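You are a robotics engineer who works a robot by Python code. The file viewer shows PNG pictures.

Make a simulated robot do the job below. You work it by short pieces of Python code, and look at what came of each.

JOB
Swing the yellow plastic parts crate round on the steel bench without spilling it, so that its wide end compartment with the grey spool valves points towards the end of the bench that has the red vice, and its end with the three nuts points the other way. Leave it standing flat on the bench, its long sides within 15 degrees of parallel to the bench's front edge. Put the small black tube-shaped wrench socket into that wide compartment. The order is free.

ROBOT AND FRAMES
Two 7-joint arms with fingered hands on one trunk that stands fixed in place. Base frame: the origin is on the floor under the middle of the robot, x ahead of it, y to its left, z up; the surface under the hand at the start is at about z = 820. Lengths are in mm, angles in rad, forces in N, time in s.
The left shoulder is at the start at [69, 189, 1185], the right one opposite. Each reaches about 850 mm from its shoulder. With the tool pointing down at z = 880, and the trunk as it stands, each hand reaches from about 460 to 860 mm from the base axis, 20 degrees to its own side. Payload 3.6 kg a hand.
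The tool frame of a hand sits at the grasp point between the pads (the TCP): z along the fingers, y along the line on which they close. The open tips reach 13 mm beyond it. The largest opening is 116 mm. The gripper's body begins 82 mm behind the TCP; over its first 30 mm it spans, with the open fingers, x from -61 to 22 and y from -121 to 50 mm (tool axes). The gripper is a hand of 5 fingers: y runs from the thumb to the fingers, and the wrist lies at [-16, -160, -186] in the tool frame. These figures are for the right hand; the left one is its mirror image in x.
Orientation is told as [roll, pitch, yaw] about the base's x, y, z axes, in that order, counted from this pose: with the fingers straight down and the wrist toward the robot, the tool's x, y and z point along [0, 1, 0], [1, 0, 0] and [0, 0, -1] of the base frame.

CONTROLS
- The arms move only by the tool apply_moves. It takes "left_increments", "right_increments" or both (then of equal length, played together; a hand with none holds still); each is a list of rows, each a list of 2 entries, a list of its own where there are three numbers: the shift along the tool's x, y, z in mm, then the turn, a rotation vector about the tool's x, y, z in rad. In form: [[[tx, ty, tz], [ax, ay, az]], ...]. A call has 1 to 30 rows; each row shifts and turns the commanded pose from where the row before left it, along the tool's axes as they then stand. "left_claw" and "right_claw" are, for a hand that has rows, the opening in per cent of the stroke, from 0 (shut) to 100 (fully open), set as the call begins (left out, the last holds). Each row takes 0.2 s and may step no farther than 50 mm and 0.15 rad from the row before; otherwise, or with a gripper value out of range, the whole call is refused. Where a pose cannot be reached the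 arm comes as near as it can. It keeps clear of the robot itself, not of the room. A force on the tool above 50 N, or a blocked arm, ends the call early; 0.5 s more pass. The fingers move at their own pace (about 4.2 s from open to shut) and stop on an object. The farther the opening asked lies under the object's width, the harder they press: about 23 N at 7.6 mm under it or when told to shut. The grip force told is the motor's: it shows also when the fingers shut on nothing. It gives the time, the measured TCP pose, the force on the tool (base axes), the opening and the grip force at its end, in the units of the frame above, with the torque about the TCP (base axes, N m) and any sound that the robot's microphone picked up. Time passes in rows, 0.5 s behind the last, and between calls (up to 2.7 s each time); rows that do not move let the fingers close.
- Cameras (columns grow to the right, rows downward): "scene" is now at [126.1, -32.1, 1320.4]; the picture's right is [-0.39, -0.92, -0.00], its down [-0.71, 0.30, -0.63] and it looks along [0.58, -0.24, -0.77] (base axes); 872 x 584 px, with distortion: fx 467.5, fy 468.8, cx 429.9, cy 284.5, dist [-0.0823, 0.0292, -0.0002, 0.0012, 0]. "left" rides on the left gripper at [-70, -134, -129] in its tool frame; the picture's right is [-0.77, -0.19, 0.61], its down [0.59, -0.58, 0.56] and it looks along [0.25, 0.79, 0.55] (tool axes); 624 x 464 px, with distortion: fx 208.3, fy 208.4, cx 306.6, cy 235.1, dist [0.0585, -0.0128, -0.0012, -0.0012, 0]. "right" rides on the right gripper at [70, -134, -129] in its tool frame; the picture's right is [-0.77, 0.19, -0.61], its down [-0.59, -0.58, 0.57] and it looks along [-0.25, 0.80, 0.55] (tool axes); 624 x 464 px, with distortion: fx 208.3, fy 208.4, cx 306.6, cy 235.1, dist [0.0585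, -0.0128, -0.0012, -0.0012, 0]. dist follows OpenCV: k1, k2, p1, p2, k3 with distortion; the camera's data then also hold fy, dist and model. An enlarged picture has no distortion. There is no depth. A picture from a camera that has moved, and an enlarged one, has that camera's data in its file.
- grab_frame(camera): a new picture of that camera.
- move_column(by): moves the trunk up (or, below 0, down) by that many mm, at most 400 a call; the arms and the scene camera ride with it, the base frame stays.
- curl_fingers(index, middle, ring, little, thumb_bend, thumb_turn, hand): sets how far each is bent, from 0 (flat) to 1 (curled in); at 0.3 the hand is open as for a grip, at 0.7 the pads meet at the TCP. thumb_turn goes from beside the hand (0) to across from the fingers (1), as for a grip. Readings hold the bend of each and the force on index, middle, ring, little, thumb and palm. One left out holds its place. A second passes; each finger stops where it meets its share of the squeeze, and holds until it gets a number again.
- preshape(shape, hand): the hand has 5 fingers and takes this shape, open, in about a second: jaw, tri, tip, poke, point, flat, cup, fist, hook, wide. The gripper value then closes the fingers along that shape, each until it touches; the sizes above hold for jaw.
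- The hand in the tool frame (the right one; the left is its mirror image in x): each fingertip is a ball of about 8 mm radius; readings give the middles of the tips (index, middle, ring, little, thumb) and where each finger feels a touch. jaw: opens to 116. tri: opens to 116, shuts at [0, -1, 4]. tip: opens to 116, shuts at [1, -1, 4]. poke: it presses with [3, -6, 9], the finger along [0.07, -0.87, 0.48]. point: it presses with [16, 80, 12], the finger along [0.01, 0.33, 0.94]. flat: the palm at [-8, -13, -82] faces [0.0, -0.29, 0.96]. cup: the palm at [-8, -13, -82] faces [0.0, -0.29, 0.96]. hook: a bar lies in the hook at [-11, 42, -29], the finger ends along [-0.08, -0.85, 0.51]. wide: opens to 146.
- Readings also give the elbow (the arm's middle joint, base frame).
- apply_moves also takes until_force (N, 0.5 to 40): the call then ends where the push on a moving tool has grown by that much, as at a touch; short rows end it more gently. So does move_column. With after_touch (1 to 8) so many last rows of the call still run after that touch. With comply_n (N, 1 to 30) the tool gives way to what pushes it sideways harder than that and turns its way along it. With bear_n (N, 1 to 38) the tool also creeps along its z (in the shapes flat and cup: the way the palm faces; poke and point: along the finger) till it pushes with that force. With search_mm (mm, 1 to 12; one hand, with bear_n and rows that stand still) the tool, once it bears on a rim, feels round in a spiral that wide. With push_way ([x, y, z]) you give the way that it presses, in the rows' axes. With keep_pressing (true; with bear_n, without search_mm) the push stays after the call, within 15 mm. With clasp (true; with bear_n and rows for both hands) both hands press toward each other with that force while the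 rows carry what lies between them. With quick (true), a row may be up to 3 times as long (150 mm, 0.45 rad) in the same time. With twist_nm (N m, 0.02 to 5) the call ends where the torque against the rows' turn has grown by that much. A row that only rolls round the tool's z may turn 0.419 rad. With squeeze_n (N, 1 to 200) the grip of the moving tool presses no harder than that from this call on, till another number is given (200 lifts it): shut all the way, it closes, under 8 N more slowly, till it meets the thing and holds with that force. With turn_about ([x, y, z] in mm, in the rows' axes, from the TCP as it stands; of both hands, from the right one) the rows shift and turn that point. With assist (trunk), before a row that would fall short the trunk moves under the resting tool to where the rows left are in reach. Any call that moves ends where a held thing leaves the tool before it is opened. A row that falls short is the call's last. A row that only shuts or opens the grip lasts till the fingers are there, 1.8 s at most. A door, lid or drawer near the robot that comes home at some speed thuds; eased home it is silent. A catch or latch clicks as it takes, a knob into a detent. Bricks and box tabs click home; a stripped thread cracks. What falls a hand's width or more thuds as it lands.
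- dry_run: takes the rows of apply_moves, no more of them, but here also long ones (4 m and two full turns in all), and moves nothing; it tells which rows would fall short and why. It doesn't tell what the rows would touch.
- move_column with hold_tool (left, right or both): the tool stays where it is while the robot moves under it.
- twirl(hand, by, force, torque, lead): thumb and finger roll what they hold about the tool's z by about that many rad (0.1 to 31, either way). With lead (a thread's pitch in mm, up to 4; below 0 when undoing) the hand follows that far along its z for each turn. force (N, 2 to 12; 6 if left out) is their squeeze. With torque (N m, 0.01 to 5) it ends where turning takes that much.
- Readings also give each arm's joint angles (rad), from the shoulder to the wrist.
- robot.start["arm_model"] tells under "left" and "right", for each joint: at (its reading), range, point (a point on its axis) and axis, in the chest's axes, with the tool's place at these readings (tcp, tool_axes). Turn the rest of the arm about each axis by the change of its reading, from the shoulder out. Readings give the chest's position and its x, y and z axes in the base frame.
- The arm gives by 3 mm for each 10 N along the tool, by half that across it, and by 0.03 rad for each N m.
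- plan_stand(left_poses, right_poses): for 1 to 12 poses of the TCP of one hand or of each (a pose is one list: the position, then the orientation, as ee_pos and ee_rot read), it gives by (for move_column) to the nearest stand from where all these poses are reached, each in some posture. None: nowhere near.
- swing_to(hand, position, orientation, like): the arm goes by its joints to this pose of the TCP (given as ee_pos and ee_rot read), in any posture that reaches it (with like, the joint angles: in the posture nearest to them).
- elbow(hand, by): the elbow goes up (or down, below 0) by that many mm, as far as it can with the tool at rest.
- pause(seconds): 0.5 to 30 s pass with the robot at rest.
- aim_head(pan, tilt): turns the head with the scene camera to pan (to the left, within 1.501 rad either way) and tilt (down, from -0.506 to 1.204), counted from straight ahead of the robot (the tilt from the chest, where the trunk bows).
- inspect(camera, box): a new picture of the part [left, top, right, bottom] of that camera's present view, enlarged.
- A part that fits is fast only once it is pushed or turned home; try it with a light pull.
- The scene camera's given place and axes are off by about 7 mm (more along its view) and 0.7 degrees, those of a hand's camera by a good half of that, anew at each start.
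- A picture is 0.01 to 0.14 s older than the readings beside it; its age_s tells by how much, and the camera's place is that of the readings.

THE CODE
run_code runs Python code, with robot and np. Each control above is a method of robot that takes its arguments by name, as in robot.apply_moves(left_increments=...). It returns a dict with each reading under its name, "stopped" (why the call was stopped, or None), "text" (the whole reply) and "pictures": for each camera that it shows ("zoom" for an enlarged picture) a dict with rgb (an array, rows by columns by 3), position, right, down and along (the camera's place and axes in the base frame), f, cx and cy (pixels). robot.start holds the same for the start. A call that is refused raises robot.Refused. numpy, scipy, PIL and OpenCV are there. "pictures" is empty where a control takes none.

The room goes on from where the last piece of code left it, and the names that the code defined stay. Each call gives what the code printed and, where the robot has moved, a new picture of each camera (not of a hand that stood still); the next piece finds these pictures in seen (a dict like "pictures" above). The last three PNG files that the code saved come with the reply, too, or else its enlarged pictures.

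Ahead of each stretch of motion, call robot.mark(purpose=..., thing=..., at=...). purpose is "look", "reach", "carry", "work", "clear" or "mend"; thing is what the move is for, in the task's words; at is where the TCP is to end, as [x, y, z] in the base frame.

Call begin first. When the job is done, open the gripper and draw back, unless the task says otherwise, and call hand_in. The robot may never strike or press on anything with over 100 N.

Request:
begin()

```text
The code runs in /workdir/runs/start0.
time_s: 0.0
left_ee_pos: [570.0, -34.0, 1109.0]
left_ee_rot: [0.0, 0.0, 0.002]
left_ft_force: [0.5, 1.1, 0.4]
left_ft_torque: [-0.02, 0.01, 0.04]
left_grip_width: 115.9
left_grasp_force: 0.1
left_shape: jaw
left_bend: [0.3, 0.3, 0.3, 0.3, 0.3, 0.98]
left_finger forces: [0.0, 0.0, 0.0, 0.1, 0.0, 0.0]
left_fingertips: [[-8.3, 65.7, 4.4], [10.2, 66.0, 4.7], [28.2, 66.2, 0.4], [43.7, 66.4, -19.7], [-0.3, -67.5, 4.7]]
left_joint angles: [1.154, -0.279, -0.03, 1.826, -0.429, -2.009, 0.201]
left_elbow: [304.8, 51.4, 1033.8]
right_ee_pos: [340.8, -423.0, 1120.0]
right_ee_rot: [0.001, 0.0, -0.001]
right_ft_force: [1.0, -0.5, -0.1]
right_ft_torque: [0.01, 0.05, -0.02]
right_grip_width: 115.7
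right_grasp_force: 0.1
right_shape: jaw
right_bend: [0.3, 0.3, 0.3, 0.3, 0.3, 0.98]
right_finger forces: [0.1, 0.0, 0.1, 0.0, 0.1, 0.0]
right_fingertips: [[9.3, 66.4, 5.1], [-9.7, 66.3, 4.6], [-27.9, 65.3, 0.3], [-44.3, 65.5, -19.6], [-0.2, -67.2, 4.0]]
right_joint angles: [-0.421, 1.208, 1.239, 2.251, 1.543, -1.499, 0.276]
right_elbow: [-26.9, -491.9, 1107.8]
trunk travel left (down, up): [-370.0, 393.0]
chest position: [30.8, 0.1, 1177.3]
chest axes: [[0.9949, 0.0004, -0.1004], [-0.0004, 1.0, 0.0004], [0.1004, -0.0004, 0.9949]]
head pan, tilt: [-0.398, 0.883]
at 0 s; pictures: scene, right, left
```

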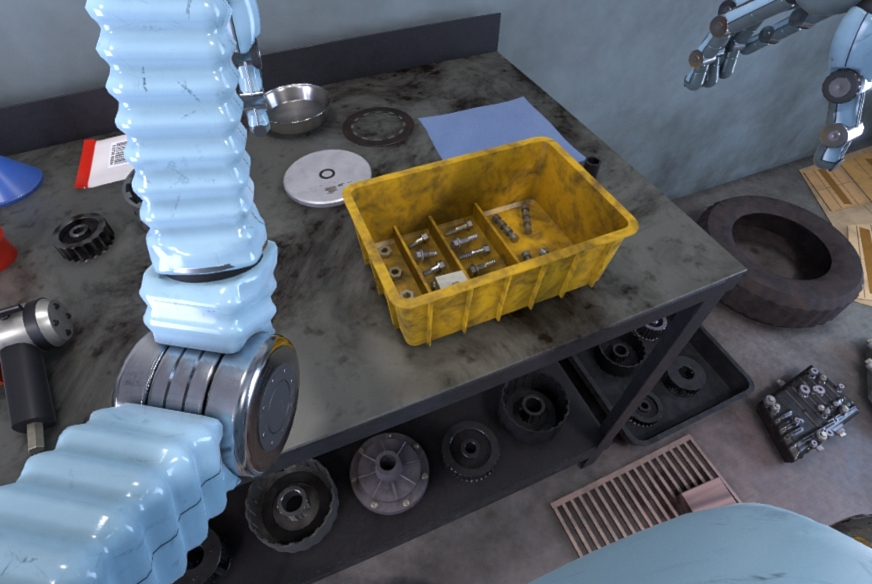

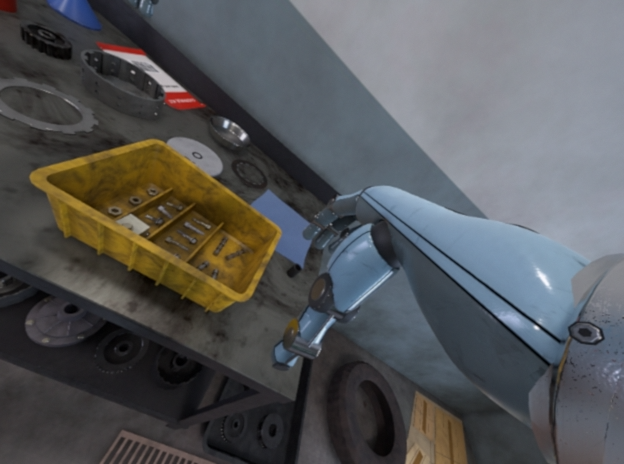

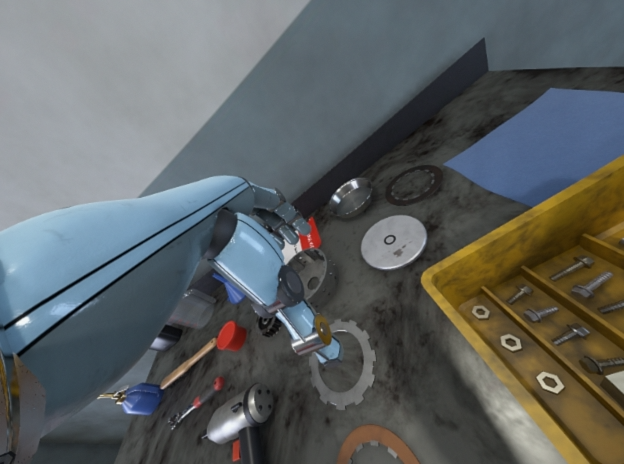

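```python
import json
s=robot.start
for k,v in s.items():
    if k not in('pictures','text'): print(k, v)
for c,p in s['pictures'].items():
    print(c,{k:(v if k!='rgb' else v.shape) for k,v in p.items()})
z=robot.inspect(camera='scene',box=[320,110,660,360])
print(z['pictures']['zoom'].keys())
```

```text
stopped None
time_s 0.0
left_ee_pos [570.0, -34.0, 1109.0]
left_ee_rot [0.0, 0.0, 0.002]
left_ft_force [0.5, 1.1, 0.4]
left_ft_torque [-0.02, 0.01, 0.04]
left_grip_width 115.9
left_grasp_force 0.1
left_shape jaw
left_bend [0.3, 0.3, 0.3, 0.3, 0.3, 0.98]
left_finger forces [0.0, 0.0, 0.0, 0.1, 0.0, 0.0]
left_fingertips [[-8.3, 65.7, 4.4], [10.2, 66.0, 4.7], [28.2, 66.2, 0.4], [43.7, 66.4, -19.7], [-0.3, -67.5, 4.7]]
left_joint angles [1.154, -0.279, -0.03, 1.826, -0.429, -2.009, 0.201]
left_elbow [304.8, 51.4, 1033.8]
right_ee_pos [340.8, -423.0, 1120.0]
right_ee_rot [0.001, 0.0, -0.001]
right_ft_force [1.0, -0.5, -0.1]
right_ft_torque [0.01, 0.05, -0.02]
right_grip_width 115.7
right_grasp_force 0.1
right_shape jaw
right_bend [0.3, 0.3, 0.3, 0.3, 0.3, 0.98]
right_finger forces [0.1, 0.0, 0.1, 0.0, 0.1, 0.0]
right_fingertips [[9.3, 66.4, 5.1], [-9.7, 66.3, 4.6], [-27.9, 65.3, 0.3], [-44.3, 65.5, -19.6], [-0.2, -67.2, 4.0]]
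right_joint angles [-0.421, 1.208, 1.239, 2.251, 1.543, -1.499, 0.276]
right_elbow [-26.9, -491.9, 1107.8]
trunk travel left (down, up) [-370.0, 393.0]
chest position [30.8, 0.1, 1177.3]
chest axes [[0.9949, 0.0004, -0.1004], [-0.0004, 1.0, 0.0004], [0.1004, -0.0004, 0.9949]]
head pan, tilt [-0.398, 0.883]
arm_model {'left': {'at': [1.15436, -0.27855, -0.03054, 1.82492, -0.42883, -2.008, 0.20106], 'range': [[-1.15192, 2.96706], [-0.40143, 2.56563], [-2.56563, 2.56563], [0.03491, 2.51327], [-2.86234, 2.86234], [-2.00713, 2.00713], [-3.00197, 3.00197]], 'point': [[19.7, 125.1, 0.0], [38.1, 189.6, 11.5], [109.8, 150.0, -33.9], [288.3, 49.1, -114.4], [329.8, 18.4, -32.6], [365.8, -17.0, 156.6], [410.1, -16.9, 124.1]], 'axis': [[0.0, -0.9555, -0.2951], [0.4043, -0.2699, 0.8739], [-0.7658, 0.4226, 0.4848], [-0.5122, -0.8566, -0.0625], [-0.1839, 0.1805, -0.9662], [-0.117, -0.98, -0.1608], [-0.8063, -0.0008, 0.5915]], 'slides': [False, False, False, False, False, False, False], 'tcp': [543.7, -33.0, -12.8], 'tool_axes': [[-0.0011, 1.0, -0.0002], [0.995, 0.0012, 0.0999], [0.0999, -0.0001, -0.995]]}, 'right': {'at': [-0.41993, 1.20794, 1.23918, 2.2506, 1.54217, -1.49906, 0.27524], 'range': [[-1.15192, 2.96706], [-0.40143, 2.56563], [-2.56563, 2.56563], [0.03491, 2.51327], [-2.86234, 2.86234], [-2.00713, 2.00713], [-3.00197, 3.00197]], 'point': [[19.7, -124.1, 0.2], [11.5, -191.6, 1.9], [-12.0, -277.6, -26.6], [-49.3, -489.9, -72.6], [13.7, -492.9, 0.7], [136.1, -439.7, 144.1], [180.4, -439.7, 111.6]], 'axis': [[-0.0001, -0.9552, 0.2959], [-0.9132, 0.1207, 0.3892], [-0.2508, -0.9192, -0.3035], [-0.7589, -0.0079, 0.6511], [0.625, 0.2717, 0.7318], [0.161, -0.9622, 0.2198], [0.8066, -0.0001, -0.5911]], 'slides': [False, False, False, False, False, False, False], 'tcp': [314.1, -423.5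, -25.2], 'tool_axes': [[-0.0004, 1.0, -0.0006], [0.9949, 0.0004, 0.1005], [0.1005, -0.0005, -0.9949]]}}
scene {'position': array([ 126.1,  -32.1, 1320.4]), 'right': array([-3.868e-01, -9.221e-01, -3.000e-04]), 'down': array([-0.7132,  0.2994, -0.6338]), 'along': array([ 0.5845, -0.2449, -0.7735]), 'f': 467.5, 'cx': 429.9, 'cy': 284.5, 'fy': 468.8, 'dist': array([-0.0823,  0.0292, -0.0002,  0.0012,  0.    ]), 'model': 'radial', 'age_s': 0.031, 'rgb': (584, 872, 3)}
right {'position': array([ 206.8, -356.1, 1249.6]), 'right': array([ 0.1868, -0.7684,  0.612 ]), 'down': array([-0.5764, -0.5902, -0.5651]), 'along': array([ 0.7954, -0.2474, -0.5532]), 'f': 208.3, 'cx': 306.6, 'cy': 235.1, 'fy': 208.4, 'dist': array([ 0.0585, -0.0128, -0.0012, -0.0012,  0.    ]), 'model': 'radial', 'age_s': 0.015, 'rgb': (464, 624, 3)}
left {'position': array([ 437.4, -102.5, 1238.9]), 'right': array([-0.1862, -0.7693, -0.6112]), 'down': array([-0.5783,  0.5887, -0.565 ]), 'along': array([ 0.7943,  0.2482, -0.5544]), 'f': 208.3, 'cx': 306.6, 'cy': 235.1, 'fy': 208.4, 'dist': array([ 0.0585, -0.0128, -0.0012, -0.0012,  0.    ]), 'model': 'radial', 'age_s': 0.032, 'rgb': (464, 624, 3)}
dict_keys(['position', 'right', 'down', 'along', 'f', 'cx', 'cy', 'age_s', 'rgb'])
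at 0 s; pictures: 002_zoom.png
```

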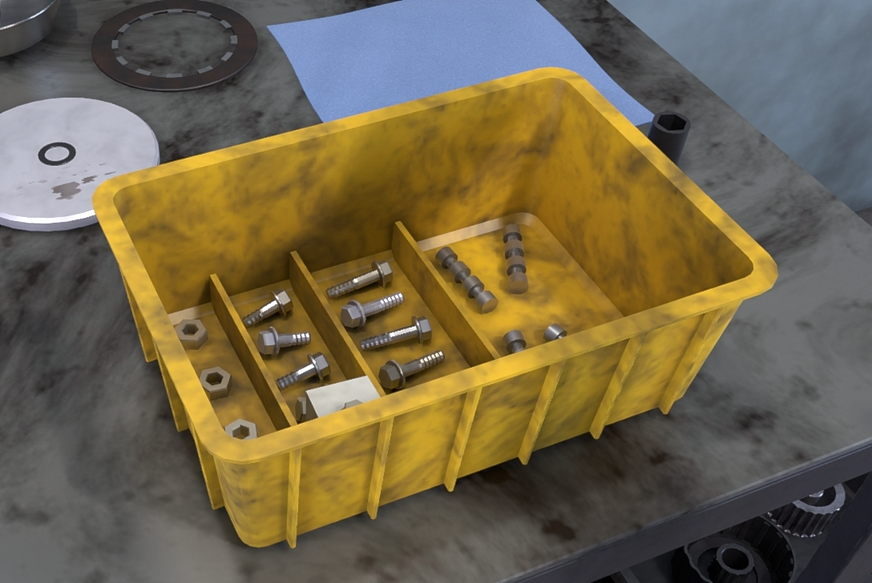

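```python
import cv2
from PIL import Image
from scipy.spatial.transform import Rotation as Rot
def ray(p,u,v):
    if 'dist' in p and p['dist'] is not None:
        K=np.array([[p['f'],0,p['cx']],[0,p.get('fy',p['f']),p['cy']],[0,0,1.]])
        x,y=cv2.undistortPointsIter(np.array([[[u,v]]],float),K,np.array(p['dist'],float),None,None,(3,100,1e-9))[0,0]
    else:
        x=(u-p['cx'])/p['f'];y=(v-p['cy'])/p.get('fy',p['f'])
    d=np.array(p['right'])*x+np.array(p['down'])*y+np.array(p['along'])
    return np.array(p['position'],float),d/np.linalg.norm(d)
def onz(p,u,v,z):
    o,d=ray(p,u,v);return o+d*(z-o[2])/d[2]
def proj(p,P):
    q=np.array(P,float)-p['position'];x=q@p['right']/(q@p['along']);y=q@p['down']/(q@p['along'])
    if 'dist' in p:
        k1,k2,p1,p2,k3=p['dist'];r2=x*x+y*y;f=1+k1*r2+k2*r2**2+k3*r2**3
        x,y=x*f+2*p1*x*y+p2*(r2+2*x*x),y*f+p1*(r2+2*y*y)+2*p2*x*y
    return np.array([p['cx']+p['f']*x,p['cy']+p.get('fy',p['f'])*y])
def tri(obs):
    A=np.zeros((3,3));b=np.zeros(3);R=[]
    for p,u,v in obs:
        o,d=ray(p,u,v);M=np.eye(3)-np.outer(d,d);A+=M;b+=M@o;R.append((M,o))
    P=np.linalg.solve(A,b)
    return P,[float(np.linalg.norm(M@(P-o))) for M,o in R]
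np.set_printoptions(precision=3,suppress=True,linewidth=160)
P0=robot.start['pictures']
zs0=z['pictures']['zoom']
zr0=robot.inspect(camera='right',box=[20,120,320,340])['pictures']['zoom']
zl0=robot.inspect(camera='left',box=[330,120,624,464])['pictures']['zoom']
zl1=robot.inspect(camera='left',box=[80,220,400,464])['pictures']['zoom']
```

```text
at 0 s; pictures: 003_zoom.png, 004_zoom.png, 005_zoom.png
```

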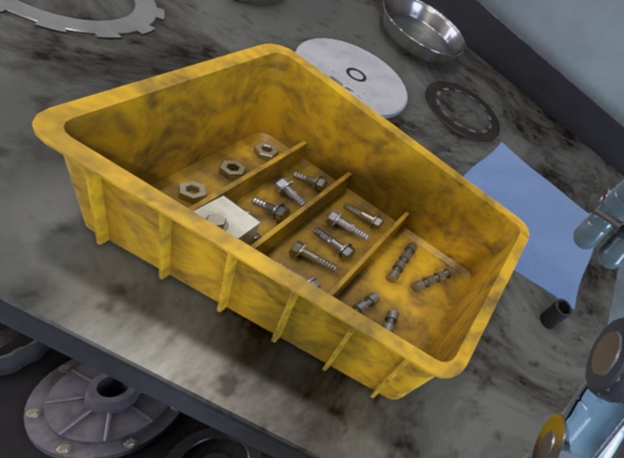

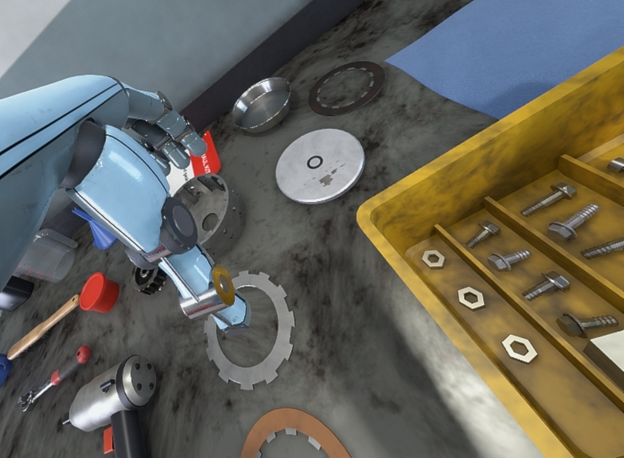

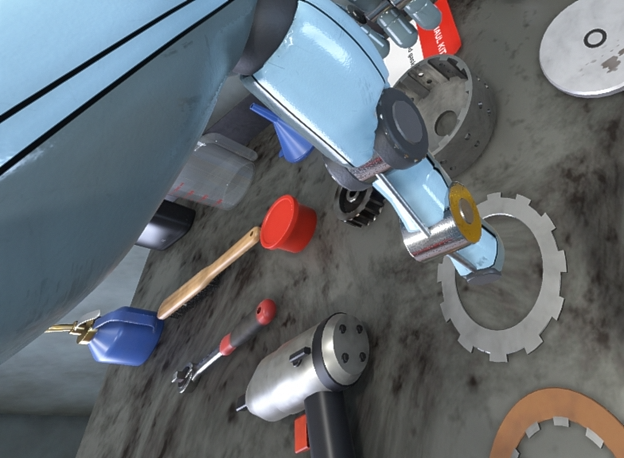

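```python
robot.mark(purpose='look',thing='red vice on the bench',at=[570,-34,1109])
r=robot.aim_head(pan=0.85,tilt=0.75)
print(r['text'])
PL=r['pictures'].get('scene')
```

```text
time_s: 1.8
left_ee_pos: [570.0, -34.2, 1109.0]
left_ee_rot: [0.0, 0.0, 0.002]
left_ft_force: [0.7, 0.1, -0.2]
left_ft_torque: [0.02, 0.01, 0.04]
left_grip_width: 115.9
left_grasp_force: 0.1
left_shape: jaw
left_bend: [0.3, 0.3, 0.3, 0.3, 0.3, 0.98]
left_finger forces: [0.0, 0.1, 0.0, 0.1, 0.0, 0.1]
left_fingertips: [[-8.3, 65.7, 4.4], [10.2, 66.0, 4.7], [28.2, 66.2, 0.4], [43.7, 66.4, -19.7], [-0.3, -67.5, 4.7]]
left_joint angles: [1.154, -0.279, -0.03, 1.826, -0.429, -2.009, 0.201]
left_elbow: [304.8, 51.4, 1033.8]
right_ee_pos: [340.6, -423.2, 1120.0]
right_ee_rot: [0.001, 0.0, -0.001]
right_ft_force: [-0.4, 0.0, 0.2]
right_ft_torque: [-0.01, -0.01, 0.02]
right_grip_width: 115.7
right_grasp_force: 0.1
right_shape: jaw
right_bend: [0.3, 0.3, 0.3, 0.3, 0.3, 0.98]
right_finger forces: [0.1, 0.0, 0.1, 0.1, 0.1, 0.1]
right_fingertips: [[9.3, 66.4, 5.1], [-9.7, 66.3, 4.6], [-27.9, 65.3, 0.3], [-44.3, 65.5, -19.6], [-0.2, -67.2, 4.0]]
right_joint angles: [-0.421, 1.208, 1.239, 2.251, 1.543, -1.499, 0.276]
right_elbow: [-26.9, -491.9, 1107.8]
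trunk travel left (down, up): [-370.0, 393.0]
chest position: [30.9, 0.1, 1177.3]
chest axes: [[0.9949, 0.0, -0.1004], [0.0, 1.0, 0.0004], [0.1004, -0.0004, 0.9949]]
head pan, tilt: [0.848, 0.752]
at 2 s; pictures: scene
```

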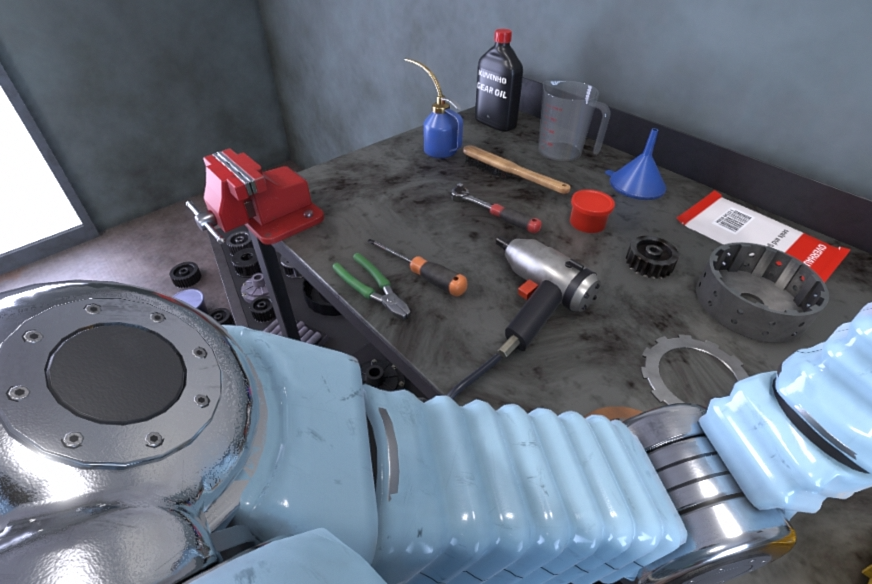

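```python
PL=seen['scene']
print('nut1',tri([(zs0,191,331),(zr0,265,149),(zl0,433,258)]))
print('nut2',tri([(zs0,215,379),(zr0,232,167),(zl0,471,297)]))
print('nut3',tri([(zs0,241,431),(zr0,192,189),(zl0,519,348)]))
print('div1 far top',tri([(zs0,213,275),(zr0,304,142),(zl0,436,225)]))
print('div2 far top',tri([(zs0,293,252),(zr0,349,173),(zl0,487,198)]))
print('div3 far top',tri([(zs0,398,222),(zr0,407,212),(zl0,563,155)]))
print('disc ring',tri([(zs0,57,153),(zr0,356,74),(zl0,315,162)]))
print('socket top',tri([(zs0,671,122),(zr0,564,306)]))
print('FL',tri([(zs0,98,187),(zr0,275,44),(zl0,358,212)]))
print('FR',tri([(zs0,563,68),(zr0,529,232)]))
print('NR',tri([(zs0,776,275),(zr0,458,375)]))
print('NL',tri([(zs0,222,457),(zr0,33,122)]))
print('cloth corner',tri([(zs0,267,26),(zr0,502,142),(zl0,385,62)]))
S0=P0['scene']
for n,(u,v) in dict(benchNR=(747,269),edge=(300,449),edge2=(520,361),benchFR=(499,52),disc=(327,177),discnear=(335,208),discR=(371,172),clothNR=(585,158),clothFR=(523,97),clothFL=(419,118)).items():
    print(n,onz(S0,u,v,820))
for n,(u,v) in dict(ring=(695,375),ringL=(643,365),orange=(615,409),gun=(590,310),hose=(450,398)).items():
    print(n,onz(PL,u,v,820))
for n,(u,v) in dict(ring=(250,330),ringR=(295,325),ringN=(250,390),orangeF=(290,408),orangeR=(350,456),orangeL=(241,456),clothNL=(497,120)).items():
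    print(n,onz(zl0,u,v,820))
```

```text
nut1 (array([ 580.137, -153.499,  830.072]), [1.6721859175087024, 1.3991962135393825, 2.8853191918031325])
nut2 (array([ 534.606, -153.749,  831.754]), [2.1809054662645795, 0.6731146011570917, 2.5921722861380974])
nut3 (array([ 489.113, -153.577,  832.846]), [2.489505696862038, 0.8542487886903504, 2.0118115748081773])
div1 far top (array([ 600.319, -177.491,  852.067]), [2.1089155846862835, 1.0365359778026644, 2.919044830151758])
div2 far top (array([ 599.355, -232.631,  853.322]), [2.7939738222653374, 0.6720665629166594, 3.2331208255386534])
div3 far top (array([ 599.379, -307.842,  854.896]), [3.425105190951596, 0.581468234554206, 3.9598766144955295])
disc ring (array([ 793.085, -122.192,  829.687]), [2.618954626220566, 1.505693161781348, 3.6128484912955785])
socket top (array([ 624.189, -538.569,  851.832]), [1.4198116473256055, 1.4198116473255837])
FL (array([ 613.557, -116.931,  930.556]), [1.288146639101685, 3.4497784196357713, 4.195309918791743])
FR (array([ 626.849, -434.083,  918.764]), [0.7363043582040167, 0.7363043582038982])
NR (array([ 412.936, -433.87 ,  921.169]), [0.15675006616706072, 0.1567500661670866])
NL (array([ 407.401, -115.   ,  926.577]), [1.8583777808773385, 1.858377780877166])
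cloth corner (array([ 910.741, -338.583,  819.766]), [4.771263909902699, 1.7204073690768809, 3.789597702206598])
benchNR [ 351.021 -631.17   820.   ]
edge [346.049  29.338 820.   ]
edge2 [ 350.029 -245.55   820.   ]
benchFR [1106.583 -623.554  820.   ]
disc [ 792.956 -119.359  820.   ]
discnear [ 709.612 -111.09   820.   ]
discR [ 775.983 -193.577  820.   ]
clothNR [ 667.599 -562.863  820.   ]
clothFR [ 897.67  -567.828  820.   ]
clothFL [ 904.509 -334.883  820.   ]
ring [622.511 104.597 820.   ]
ringL [584.22  162.186 820.   ]
orange [494.95  149.722 820.   ]
gun [617.353 272.636 820.   ]
hose [350.777 301.151 820.   ]
ring [610.191  95.227 820.   ]
ringR [589.201  29.298 820.   ]
ringN [546.84  120.369 820.   ]
orangeF [515.231  75.023 820.   ]
orangeR [464.618  30.239 820.   ]
orangeL [493.783 154.556 820.   ]
clothNL [ 691.432 -334.898  820.   ]
at 2 s; pictures: none, as the robot has not moved
```

```python
from scipy.optimize import least_squares
AM=robot.start['arm_model']
R0=np.array([[0,1,0],[1,0,0],[0,0,-1.]]).T
def rpy2R(rpy): return Rot.from_euler('xyz',rpy).as_matrix()@R0
def R2rpy(R): return Rot.from_matrix(R@R0.T).as_euler('xyz')
CH0=np.array(robot.start['chest position']);CA0=np.array(robot.start['chest axes']).T
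def rod(a,t):
    K=np.array([[0,-a[2],a[1]],[a[2],0,-a[0]],[-a[1],a[0],0]]);return np.eye(3)+np.sin(t)*K+(1-np.cos(t))*K@K
for h in AM:
    AM[h]['ax']=[np.array(a)/np.linalg.norm(a) for a in AM[h]['axis']]
def fk(h,q,ch=CH0,ca=CA0):
    m=AM[h];R=np.eye(3);t=np.zeros(3);pts=[]
    for i in range(7):
        p=np.array(m['point'][i]);pts.append(ch+ca@(R@p+t))
        Ri=rod(m['ax'][i],q[i]-m['at'][i]);t=R@(p-Ri@p)+t;R=R@Ri
    return ch+ca@(R@np.array(m['tcp'])+t), ca@R@np.array(m['tool_axes']).T, np.array(pts)
def ik(h,P,R,q0,ch=CH0,ca=CA0,w=2.0,wc=1.0):
    rg=np.array(AM[h]['range']);mid=rg.mean(1);hw=(rg[:,1]-rg[:,0])/2
    q0=np.clip(q0,rg[:,0]+1e-3,rg[:,1]-1e-3)
    def f(q):
        p,r,_=fk(h,q,ch,ca)
        return np.r_[p-P,300*Rot.from_matrix(r@R.T).as_rotvec(),w*(q-q0),wc*((q-mid)/hw)**4]
    s=least_squares(f,q0,bounds=(rg[:,0],rg[:,1]),xtol=1e-5,ftol=1e-5)
    return s.x,np.linalg.norm(s.fun[:6]),np.min(np.minimum(s.x-rg[:,0],rg[:,1]-s.x))
for h in AM: print(fk(h,AM[h]['at'])[0],R2rpy(fk(h,AM[h]['at'])[1]))
C=np.array([514,-270,895.])
for h in ['right','left']:
  for sgn,name in [(1,'thumb inside'),(-1,'thumb outside')]:
    poses=[]
    for a in np.radians([90,60,30,0,-30,-60,-90]):
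        P=C+sgn*150*np.array([np.cos(a),np.sin(a),0]);poses.append([*map(float,P),0,0,float(a)])
    try:
        r=robot.plan_stand(**{h+'_poses':poses});print(h,name,r['text'])
    except Exception as e: print(h,name,e)
```

```text
[ 570.455  -32.677 1109.965] [0.    0.001 0.002]
[ 340.937 -423.264 1120.523] [-0.    -0.     0.001]
right thumb inside by: -100.0
right thumb outside by: None
left thumb inside by: None
left thumb outside by: None
at 2 s; pictures: scene
```

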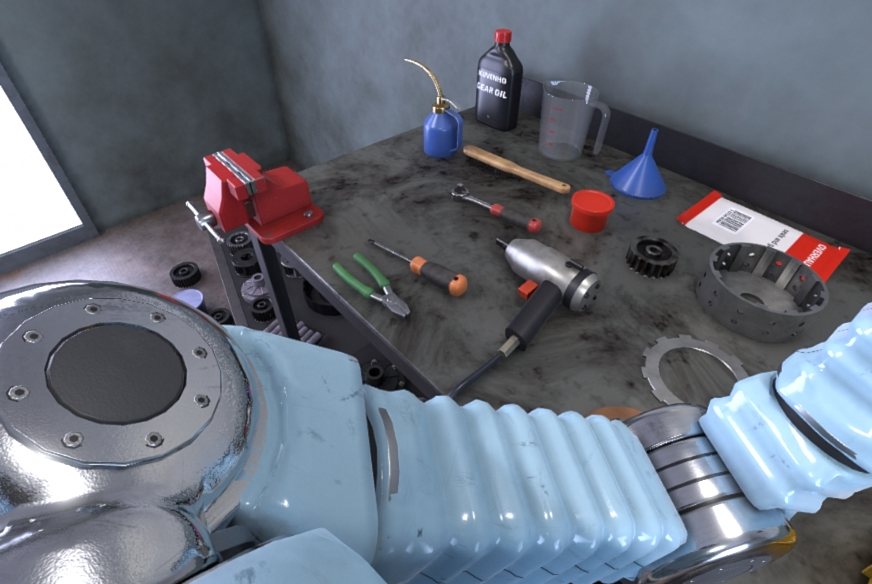

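```python
import time
t0=time.time()
def sweep(h,sgn,rad,dz,C=C,angs=range(0,166,15),pitch=0):
    out={}
    ch=CH0+[0,0,dz]
    for d in (1,-1):
        q=np.array([0.6,0.5,0.5,1.4,0.,-0.8,0.]) 
        for k,a in enumerate(angs):
            a=np.radians(a*d)
            P=C+sgn*rad*np.array([np.cos(a),np.sin(a),0])
            for it in range(3 if k==0 else 1):
                q,e,m=ik(h,P,rpy2R([0,pitch,a]),q,ch,w=2,wc=4)
            out[int(round(np.degrees(a)))]=(q.copy(),e,m)
    return out
for h in ['right','left']:
  for sgn,rad in [(1,150),(1,100),(-1,100),(-1,150)]:
    for dz in (-100,0,100,200,300):
        o=sweep(h,sgn,rad,dz)
        print(h,sgn*rad,dz,' '.join(('%4d'%a if (o[a][1]<1.5 and o[a][2]>0.03) else '   .') for a in sorted(o)))
print(time.time()-t0)
```

```text
right 150 -100    .    . -135 -120 -105  -90  -75  -60  -45  -30  -15    0   15   30   45   60   75   90  105  120  135  150  165
right 150 0 -165 -150 -135 -120 -105  -90  -75  -60  -45  -30  -15    0   15   30   45   60   75   90  105  120  135  150  165
right 150 100 -165 -150 -135 -120 -105  -90  -75  -60  -45  -30  -15    0   15   30   45   60   75   90  105  120  135  150  165
right 150 200 -165 -150 -135 -120 -105  -90  -75  -60  -45  -30  -15    0   15   30   45   60   75   90  105  120  135  150  165
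right 150 300    . -150 -135 -120 -105  -90  -75  -60  -45  -30  -15    0   15    .    .    .    .    .    .    .    .    .    .
right 100 -100    .    . -135 -120 -105  -90  -75  -60  -45  -30  -15    0   15   30   45   60   75   90  105  120  135  150  165
right 100 0 -165 -150 -135 -120 -105  -90  -75  -60  -45  -30  -15    0   15   30   45   60   75   90  105  120  135  150  165
right 100 100 -165 -150 -135 -120 -105  -90  -75  -60  -45  -30  -15    0   15   30   45   60   75   90  105  120  135  150  165
right 100 200 -165 -150 -135 -120 -105  -90  -75  -60  -45  -30  -15    0   15   30   45   60   75   90  105  120  135  150  165
right 100 300    .    .    .    . -105  -90  -75  -60  -45  -30  -15    0   15   30   45    .    .    .    .    .    .    .    .
right -100 -100    .    .    .    .    .    .    .    .    .    .    .    .   15   30   45   60   75   90    .    .    .    .    .
right -100 0    .    .    . -120    .    .  -75  -60  -45    .    .    .   15   30   45   60   75   90    .    .    .    .    .
right -100 100    .    .    .    . -105  -90  -75  -60  -45  -30  -15    0   15   30   45   60   75    .    .    .    .    .    .
right -100 200    .    .    .    .    .  -90  -75  -60  -45  -30  -15    0   15   30   45   60   75    .    .    .    .    .    .
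right -100 300    .    .    .    .    .    .  -75  -60  -45  -30  -15    0   15   30   45    .    .    .    .    .    .    .    .
right -150 -100    .    .    .    .    .    .    .    .    .    .    .    .   15   30   45   60   75    .    .    .    .    .    .
right -150 0    .    .    .    .    .    .    .    .    .    .    .    .   15   30   45   60   75    .    .    .    .    .    .
right -150 100    .    .    .    . -105    .  -75  -60  -45  -30  -15    0   15   30   45   60   75    .    .    .    .    .    .
right -150 200    .    .    .    .    .  -90  -75  -60  -45  -30  -15    0   15   30   45   60    .    .    .    .    .    .    .
right -150 300    .    .    .    .    .    .  -75  -60  -45  -30  -15    0   15   30   45    .    .    .    .    .    .    .    .
left 150 -100    .    .    .    .    .    .    .    .    .    .    .    .    .    .    .    .    .    .    .    .    .    .    .
left 150 0    .    .    .    .    .    .    .    .    .    .    .    .    .    .    .    .    .    .    .    .    .    .    .
left 150 100    .    .    .    .    .    .    .    .    .    .    .    .    .    .    .    .    .    .    .    .    .    .    .
left 150 200    .    .    .    .    .    .    .    .    .    .    .    .    .    .    .    .    .    .    .    .    .    .    .
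left 150 300    .    .    .    .    .    .    .    .    .    .    .    .    .    .    .    .    .    .    .    .    .    .    .
left 100 -100    .    .    .    .    .    .  -75  -60  -45  -30  -15    0   15    .    .    .    .    .    .    .    .    .    .
left 100 0    .    .    .    .    .    .  -75  -60  -45  -30  -15    0    .    .    .    .    .    .    .    .    .    .    .
left 100 100    .    .    .    .    .    .    .    .    .    .    .    .    .    .    .    .    .    .    .    .    .    .    .
left 100 200    .    .    .    .    .    .    .    .    .    .    .    .    .    .    .    .    .    .    .    .    .    .    .
left 100 300    .    .    .    .    .    .    .    .    .    .    .    .    .    .    .    .    .    .    .    .    .    .    .
left -100 -100    .    .    .    . -105  -90  -75  -60  -45  -30  -15    0   15    .    .    .    .    .    .    .    .    .    .
left -100 0    .    .    .    . -105  -90  -75  -60  -45  -30  -15    0    .    .    .    .    .    .    .    .    .    .    .
left -100 100    .    .    .    . -105  -90  -75  -60  -45  -30  -15    0    .    .    .    .    .    .    .    .    .    .    .
left -100 200    .    .    .    .    .  -90  -75  -60  -45  -30  -15    .    .    .    .    .    .    .    .    .    .    .    .
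left -100 300    .    .    .    .    .    .  -75  -60  -45  -30  -15    .    .    .    .    .    .    .    .    .    .    .    .
left -150 -100    .    .    .    . -105  -90  -75  -60  -45  -30  -15    0   15    .    .    .    .    .    .    .    .    .    .
left -150 0    .    .    .    . -105  -90  -75  -60  -45  -30  -15    0    .    .    .    .    .    .    .    .    .    .    .
left -150 100    .    .    .    . -105  -90  -75  -60  -45  -30  -15    0    .    .    .    .    .    .    .    .    .    .    .
left -150 200    .    .    .    .    .  -90  -75  -60  -45  -30  -15    .    .    .    .    .    .    .    .    .    .    .    .
left -150 300    .    .    .    .    .    .  -75  -60  -45  -30  -15    .    .    .    .    .    .    .    .    .    .    .    .
20.505154609680176
at 2 s; pictures: none, as the robot has not moved
```

```python
robot.mark(purpose='look',thing='black wrench socket and yellow crate',at=[341,-423,1120])
r=robot.aim_head(pan=-0.6,tilt=0.8)
S1=robot.grab_frame(camera='scene')['pictures']['scene']
u,v=proj(S1,[624,-539,845]);print(u,v)
zs1=robot.inspect(camera='scene',box=[int(u-72),int(v-48),int(u+72),int(v+48)])['pictures']['zoom']
R1=robot.grab_frame(camera='right')['pictures']['right']
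u,v=proj(R1,[624,-539,840]);print(u,v)
zr1=robot.inspect(camera='right',box=[int(u-52),int(v-39),int(u+52),int(v+39)])['pictures']['zoom']
u,v=proj(S1,[514,-275,880]);print(u,v)
zs2=robot.inspect(camera='scene',box=[int(u-180),int(v-110),int(u+180),int(v+130)])['pictures']['zoom']
```

```text
498.5583163119835 194.64282988644806
295.4154155439409 269.1666652371592
404.7727972409572 275.8692267487349
at 4 s; pictures: scene, 015_zoom.png, 017_zoom.png, 018_zoom.png
```

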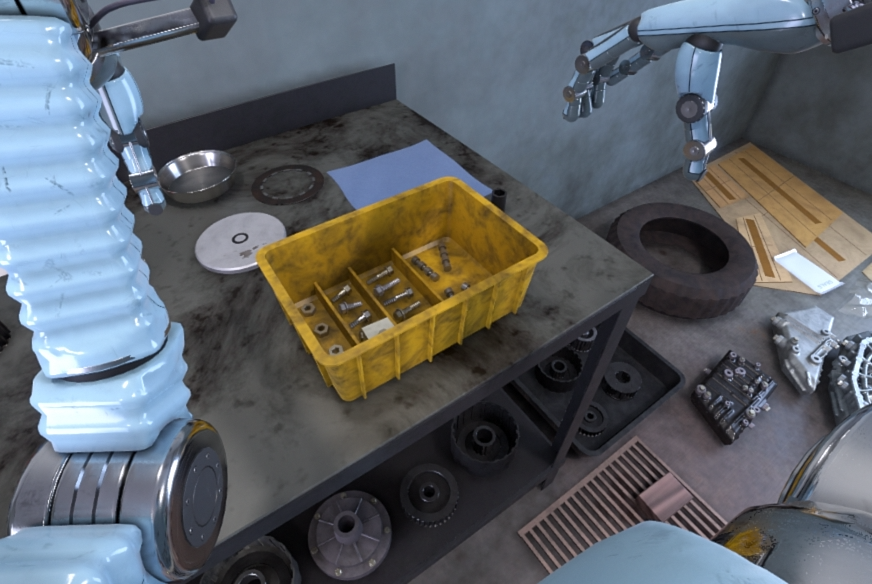

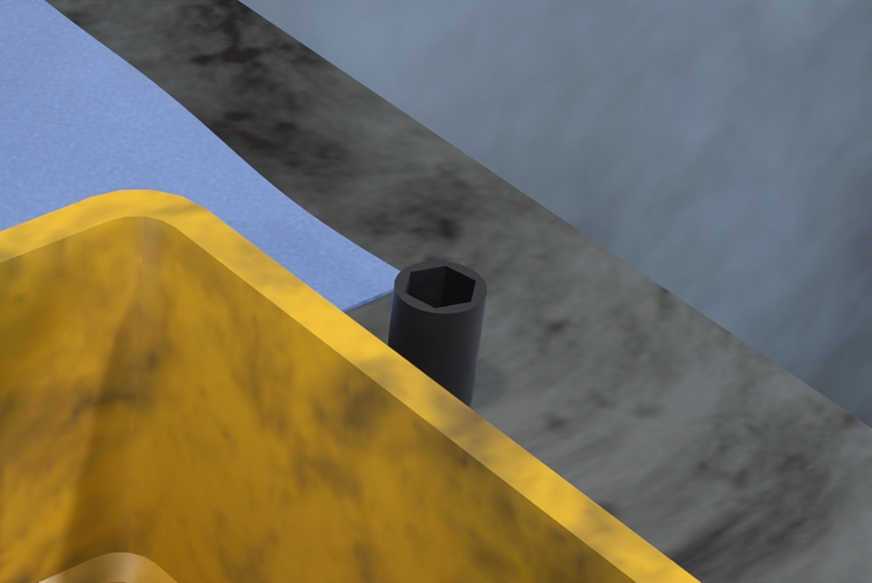

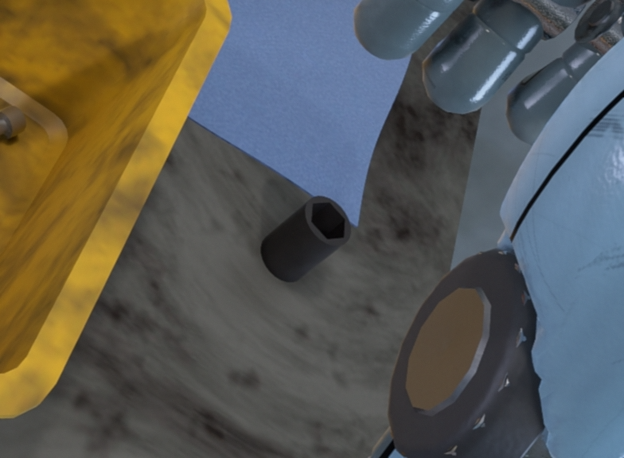

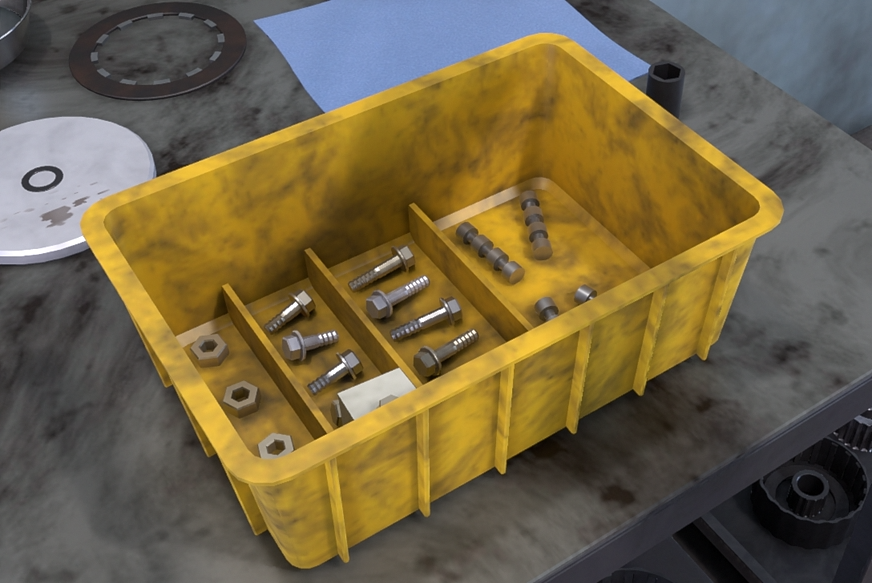

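```python
print(tri([(zs1,441,286),(zr1,328,218)]))
b=onz(zr1,286,259,820);print('base',b)
for zz in (850,855,858,862): print(zz,onz(zr1,328,218,zz),onz(zs1,441,286,zz))
print('diam',np.linalg.norm(onz(zs1,394,286,856)-onz(zs1,487,286,856)))
for n,(u,v) in dict(A0=(463,230),A1=(514,274),B0=(528,197),B1=(542,251),C0=(543,304),D0=(581,292)).items(): print(n,onz(zs2,u,v,831))
for n,(u,v) in dict(A0=(413,245),A1=(392,278),B0=(452,270),B1=(417,287),C0=(377,297),C1=(358,308),D0=(394,312),D1=(388,328)).items(): print('r',n,onz(zr0,u,v,831))
for n,(u,v) in dict(floorFR=(545,190),floorR=(640,268),divb=(505,335)).items(): print(n,onz(zs2,u,v,824))
for zz in (920,925):
  print(zz)
  for n,(u,v) in dict(Lin1=(112,245),Lin2=(240,440),Lout1=(88,245),Lout2=(222,462),Nin1=(300,446),Nin2=(740,224),Nout1=(290,478),Nout2=(760,234),Rin1=(580,66),Rin2=(745,190),Rout1=(590,53),Rout2=(765,184),Fin1=(130,201),Fin2=(520,48),Fout1=(110,195),Fout2=(520,38)).items(): print(n,onz(zs2,u,v,zz))
for n,(u,v) in dict(ribL1=(166,387),ribL2=(208,456),ribL3=(257,533),ribN1=(343,562),ribN2=(425,516),ribN3=(501,474),ribN4=(572,434),ribN5=(639,396),ribN6=(702,360),cornerNL=(303,569)).items(): print(n,onz(zs2,u,v,822))
zl2=robot.inspect(camera='left',box=[400,230,624,464])['pictures']['zoom']
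zr2=robot.inspect(camera='right',box=[20,140,160,260])['pictures']['zoom']
zs3=robot.inspect(camera='scene',box=[540,0,840,200])['pictures']['zoom']
```

```text
(array([ 622.993, -538.481,  851.773]), [1.3711728285374312, 1.3711728285377112])
base [ 617.407 -538.435  820.   ]
850 [ 626.847 -539.757  850.   ] [ 622.865 -539.274  850.   ]
855 [ 621.589 -537.46   855.   ] [ 617.622 -534.142  855.   ]
858 [ 618.433 -536.082  858.   ] [ 614.477 -531.063  858.   ]
862 [ 614.227 -534.244  862.   ] [ 610.283 -526.958  862.   ]
diam 27.03525926584192
A0 [ 580.207 -331.426  831.   ]
A1 [ 527.75  -335.789  831.   ]
B0 [ 583.001 -385.69   831.   ]
B1 [ 534.797 -362.644  831.   ]
C0 [ 496.269 -335.641  831.   ]
D0 [ 491.293 -361.155  831.   ]
r A0 [ 583.596 -335.362  831.   ]
r A1 [ 527.416 -340.729  831.   ]
r B0 [ 585.613 -389.671  831.   ]
r B1 [ 535.637 -367.9    831.   ]
r C0 [ 497.221 -341.165  831.   ]
r C1 [ 475.025 -333.719  831.   ]
r D0 [ 492.898 -364.016  831.   ]
r D1 [ 473.604 -368.671  831.   ]
floorFR [ 588.87  -404.388  824.   ]
floorR [ 492.247 -409.92   824.   ]
divb [ 493.512 -305.438  824.   ]
920
Lin1 [ 593.473 -120.269  920.   ]
Lin2 [ 437.71  -121.717  920.   ]
Lout1 [ 600.668 -109.726  920.   ]
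Lout2 [ 431.155 -109.95   920.   ]
Nin1 [ 419.45  -142.576  920.   ]
Nin2 [ 417.485 -407.463  920.   ]
Nout1 [ 406.466 -131.032  920.   ]
Nout2 [ 405.537 -410.874  920.   ]
Rin1 [ 584.883 -425.57   920.   ]
Rin2 [ 436.792 -429.125  920.   ]
Rout1 [ 592.839 -439.665  920.   ]
Rout2 [ 434.265 -441.983  920.   ]
Fin1 [ 621.935 -141.323  920.   ]
Fin2 [ 622.926 -405.687  920.   ]
Fout1 [ 633.054 -133.996  920.   ]
Fout2 [ 632.415 -412.327  920.   ]
925
Lin1 [ 587.69  -119.397  925.   ]
Lin2 [ 433.839 -120.827  925.   ]
Lout1 [ 594.797 -108.983  925.   ]
Lout2 [ 427.364 -109.205  925.   ]
Nin1 [ 415.803 -141.43   925.   ]
Nin2 [ 413.862 -403.068  925.   ]
Nout1 [ 402.978 -130.028  925.   ]
Nout2 [ 402.06  -406.436  925.   ]
Rin1 [ 579.206 -420.952  925.   ]
Rin2 [ 432.932 -424.463  925.   ]
Rout1 [ 587.064 -434.874  925.   ]
Rout2 [ 430.436 -437.164  925.   ]
Fin1 [ 615.803 -140.192  925.   ]
Fin2 [ 616.782 -401.313  925.   ]
Fout1 [ 626.786 -132.956  925.   ]
Fout2 [ 626.155 -407.872  925.   ]
ribL1 [ 573.011 -119.8    822.   ]
ribL2 [ 513.545 -119.846  822.   ]
ribL3 [ 453.54  -120.813  822.   ]
ribN1 [ 413.136 -149.722  822.   ]
ribN2 [ 412.865 -198.788  822.   ]
ribN3 [ 412.254 -247.062  822.   ]
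ribN4 [ 412.072 -295.319  822.   ]
ribN5 [ 412.037 -343.803  822.   ]
ribN6 [ 412.16  -392.299  822.   ]
cornerNL [ 421.08  -130.949  822.   ]
at 4 s; pictures: 020_zoom.png, 021_zoom.png, 022_zoom.png
```

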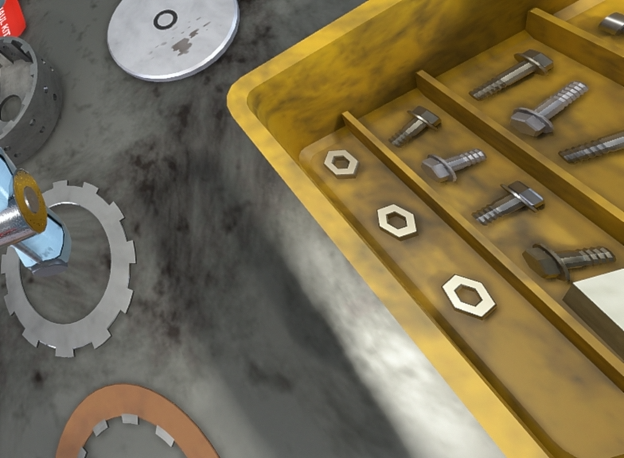

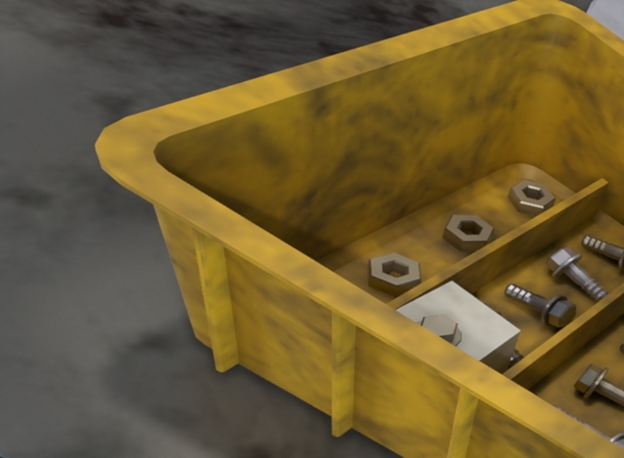

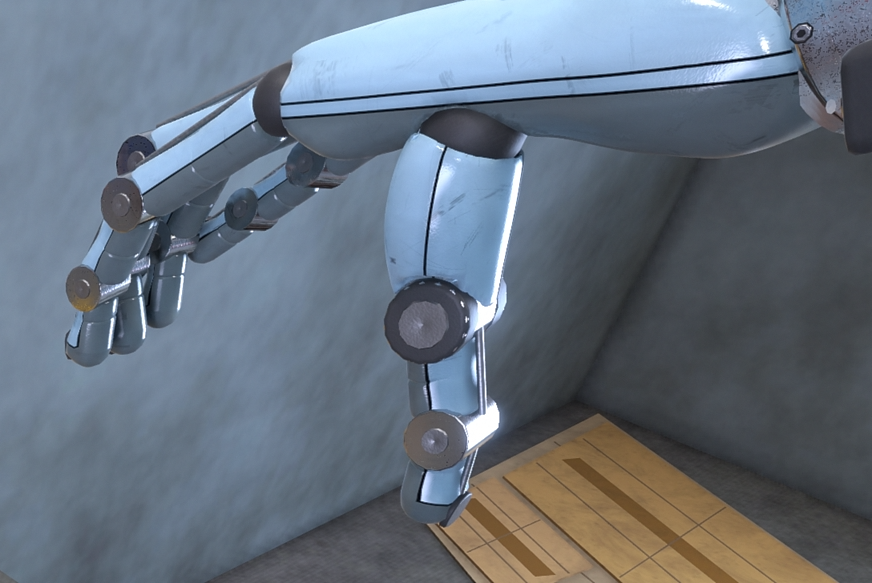

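```python
from scipy.interpolate import CubicSpline, PchipInterpolator
def rows_from(P,R,poses):
    rows=[]
    for Pn,Rn in poses:
        rows.append([[float(x) for x in R.T@(np.array(Pn)-P)],[float(x) for x in Rot.from_matrix(R.T@Rn).as_rotvec()]]);P,R=np.array(Pn,float),Rn
    return rows
def cur(r,h='right'): return np.array(r[h+'_ee_pos'],float),rpy2R(r[h+'_ee_rot'])
def bez(pts,s):
    pts=[np.array(p,float) for p in pts]
    while len(pts)>1: pts=[a+(b-a)*s for a,b in zip(pts[:-1],pts[1:])]
    return pts[0]
def ease(n,ramp=3):
    w=np.array([min(1,(i+.6)/ramp,(n-i-.4)/ramp) for i in range(n)]);return np.cumsum(w)/w.sum()
def path(ctrl,n,ramp=3):
    out=[]
    for s in ease(n,ramp):
        v=bez(ctrl,s);out.append((v[:3],rpy2R(v[3:])))
    return out
def mx(rows): return max(np.linalg.norm(a) for a,b in rows),max(np.linalg.norm(b) for a,b in rows)
def show(r,h='right'):
    print('stopped:',r['stopped'],'t',r['time_s'])
    for k in r:
        if k.startswith(h) or k in('chest position',) or 'sound' in k or 'hear' in k: print(' ',k,r[k])
for n,(u,v) in dict(Lin1=(262,125),Lin2=(545,456),Lout1=(240,125),Lout2=(503,456)).items(): print('left cam',n,onz(zl2,u,v,925))
for n,(u,v) in dict(Lin1=(200,125),Lin2=(520,20),Lout1=(150,110),Lout2=(500,6),Nin=(400,313),Nout=(400,347)).items(): print('right cam',n,onz(zr2,u,v,925))
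last=r
P,R=cur(last)
CC=np.array([514,-272.5,0]);RAD=149
poses=[]
for s in np.linspace(0,1,7)[1:]:
    v=bez([[*P,0,0,0],[520,-330,1060,0,0,.6],[514,-123.5,1020,0,0,np.pi/2],[514,-123.5,960,0,0,np.pi/2]],s);poses.append((v[:3],rpy2R(v[3:])))
for a in np.radians(np.arange(90,-106,-15)):
    poses.append((CC+[RAD*np.cos(a),RAD*np.sin(a),888],rpy2R([0,0,a])))
d=robot.dry_run(right_increments=rows_from(P,R,poses));print(d)
```

```text
left cam Lin1 [ 588.441 -123.606  925.   ]
left cam Lin2 [ 429.426 -123.142  925.   ]
left cam Lout1 [ 595.809 -112.435  925.   ]
left cam Lout2 [ 432.249 -111.093  925.   ]
right cam Lin1 [ 433.565 -120.08   925.   ]
right cam Lin2 [ 587.232 -119.194  925.   ]
right cam Lout1 [ 427.795 -108.94   925.   ]
right cam Lout2 [ 586.856 -108.736  925.   ]
right cam Nin [ 411.254 -214.422  925.   ]
right cam Nout [ 399.674 -224.809  925.   ]
{'stopped': None, 'text': 'every row is in reach\nright fingertips at the last pose, as now bent (base frame): [[467.0, -484.0, 883.0], [448.0, -479.0, 883.0], [431.0, -474.0, 888.0], [416.0, -470.0, 908.0], [492.0, -353.0, 884.0]]', 'every row is in reach': '', 'right fingertips at the last pose, as now bent (base frame)': [[467.0, -484.0, 883.0], [448.0, -479.0, 883.0], [431.0, -474.0, 888.0], [416.0, -470.0, 908.0], [492.0, -353.0, 884.0]], 'pictures': {}}
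at 4 s; pictures: scene
```

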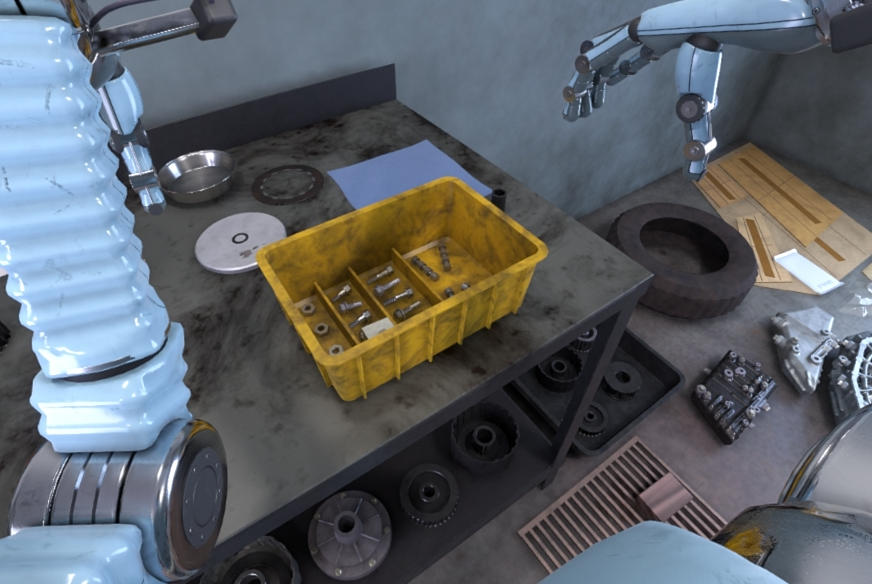

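```python
P,R=cur(last)
poses=path([[*P,0,0,0],[470,-385,1020,0,0,.5],[514,-230,975,0,0,1.1],[514,-122.5,962,0,0,np.pi/2]],16)
rows=rows_from(P,R,poses);print(mx(rows))
d=robot.dry_run(right_increments=rows);print(d['text'])
if d['text'].startswith('every row'):
    robot.mark(purpose='reach',thing='yellow parts crate, end wall by the three nuts',at=[514,-122.5,888])
    last=robot.apply_moves(right_increments=rows,right_claw=50);show(last)
    cmd=poses[-1]
```

```text
(np.float64(34.18286779466945), np.float64(0.12349245426102134))
every row is in reach
right fingertips at the last pose, as now bent (base frame): [[504.0, -57.0, 957.0], [523.0, -57.0, 957.0], [541.0, -57.0, 962.0], [557.0, -57.0, 982.0], [513.0, -190.0, 958.0]]
stopped: None t 7.5
  right_ee_pos [513.5, -123.2, 963.2]
  right_ee_rot [-0.003, 0.001, 1.572]
  right_ft_force [0.4, -0.2, 0.8]
  right_ft_torque [-0.03, 0.01, 0.01]
  right_grip_width 58.6
  right_grasp_force 0.1
  right_shape jaw
  right_bend [0.5, 0.5, 0.5, 0.5, 0.5, 1.0]
  right_finger forces [0.0, 0.0, 0.0, 0.0, 0.0, 0.0]
  right_fingertips [[9.6, 36.7, 5.3], [-9.9, 37.4, 4.0], [-27.3, 38.1, 0.4], [-43.5, 40.8, -17.5], [0.4, -36.6, 4.5]]
  right_joint angles [0.866, 0.89, -0.401, 1.532, 1.815, -1.466, -0.981]
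  right_elbow [274.6, -393.1, 1063.4]
  right joints allow a turn about the tool's z of [1.571, -0.873]
  chest position [31.0, 0.2, 1177.3]
at 7 s; pictures: scene, right
```

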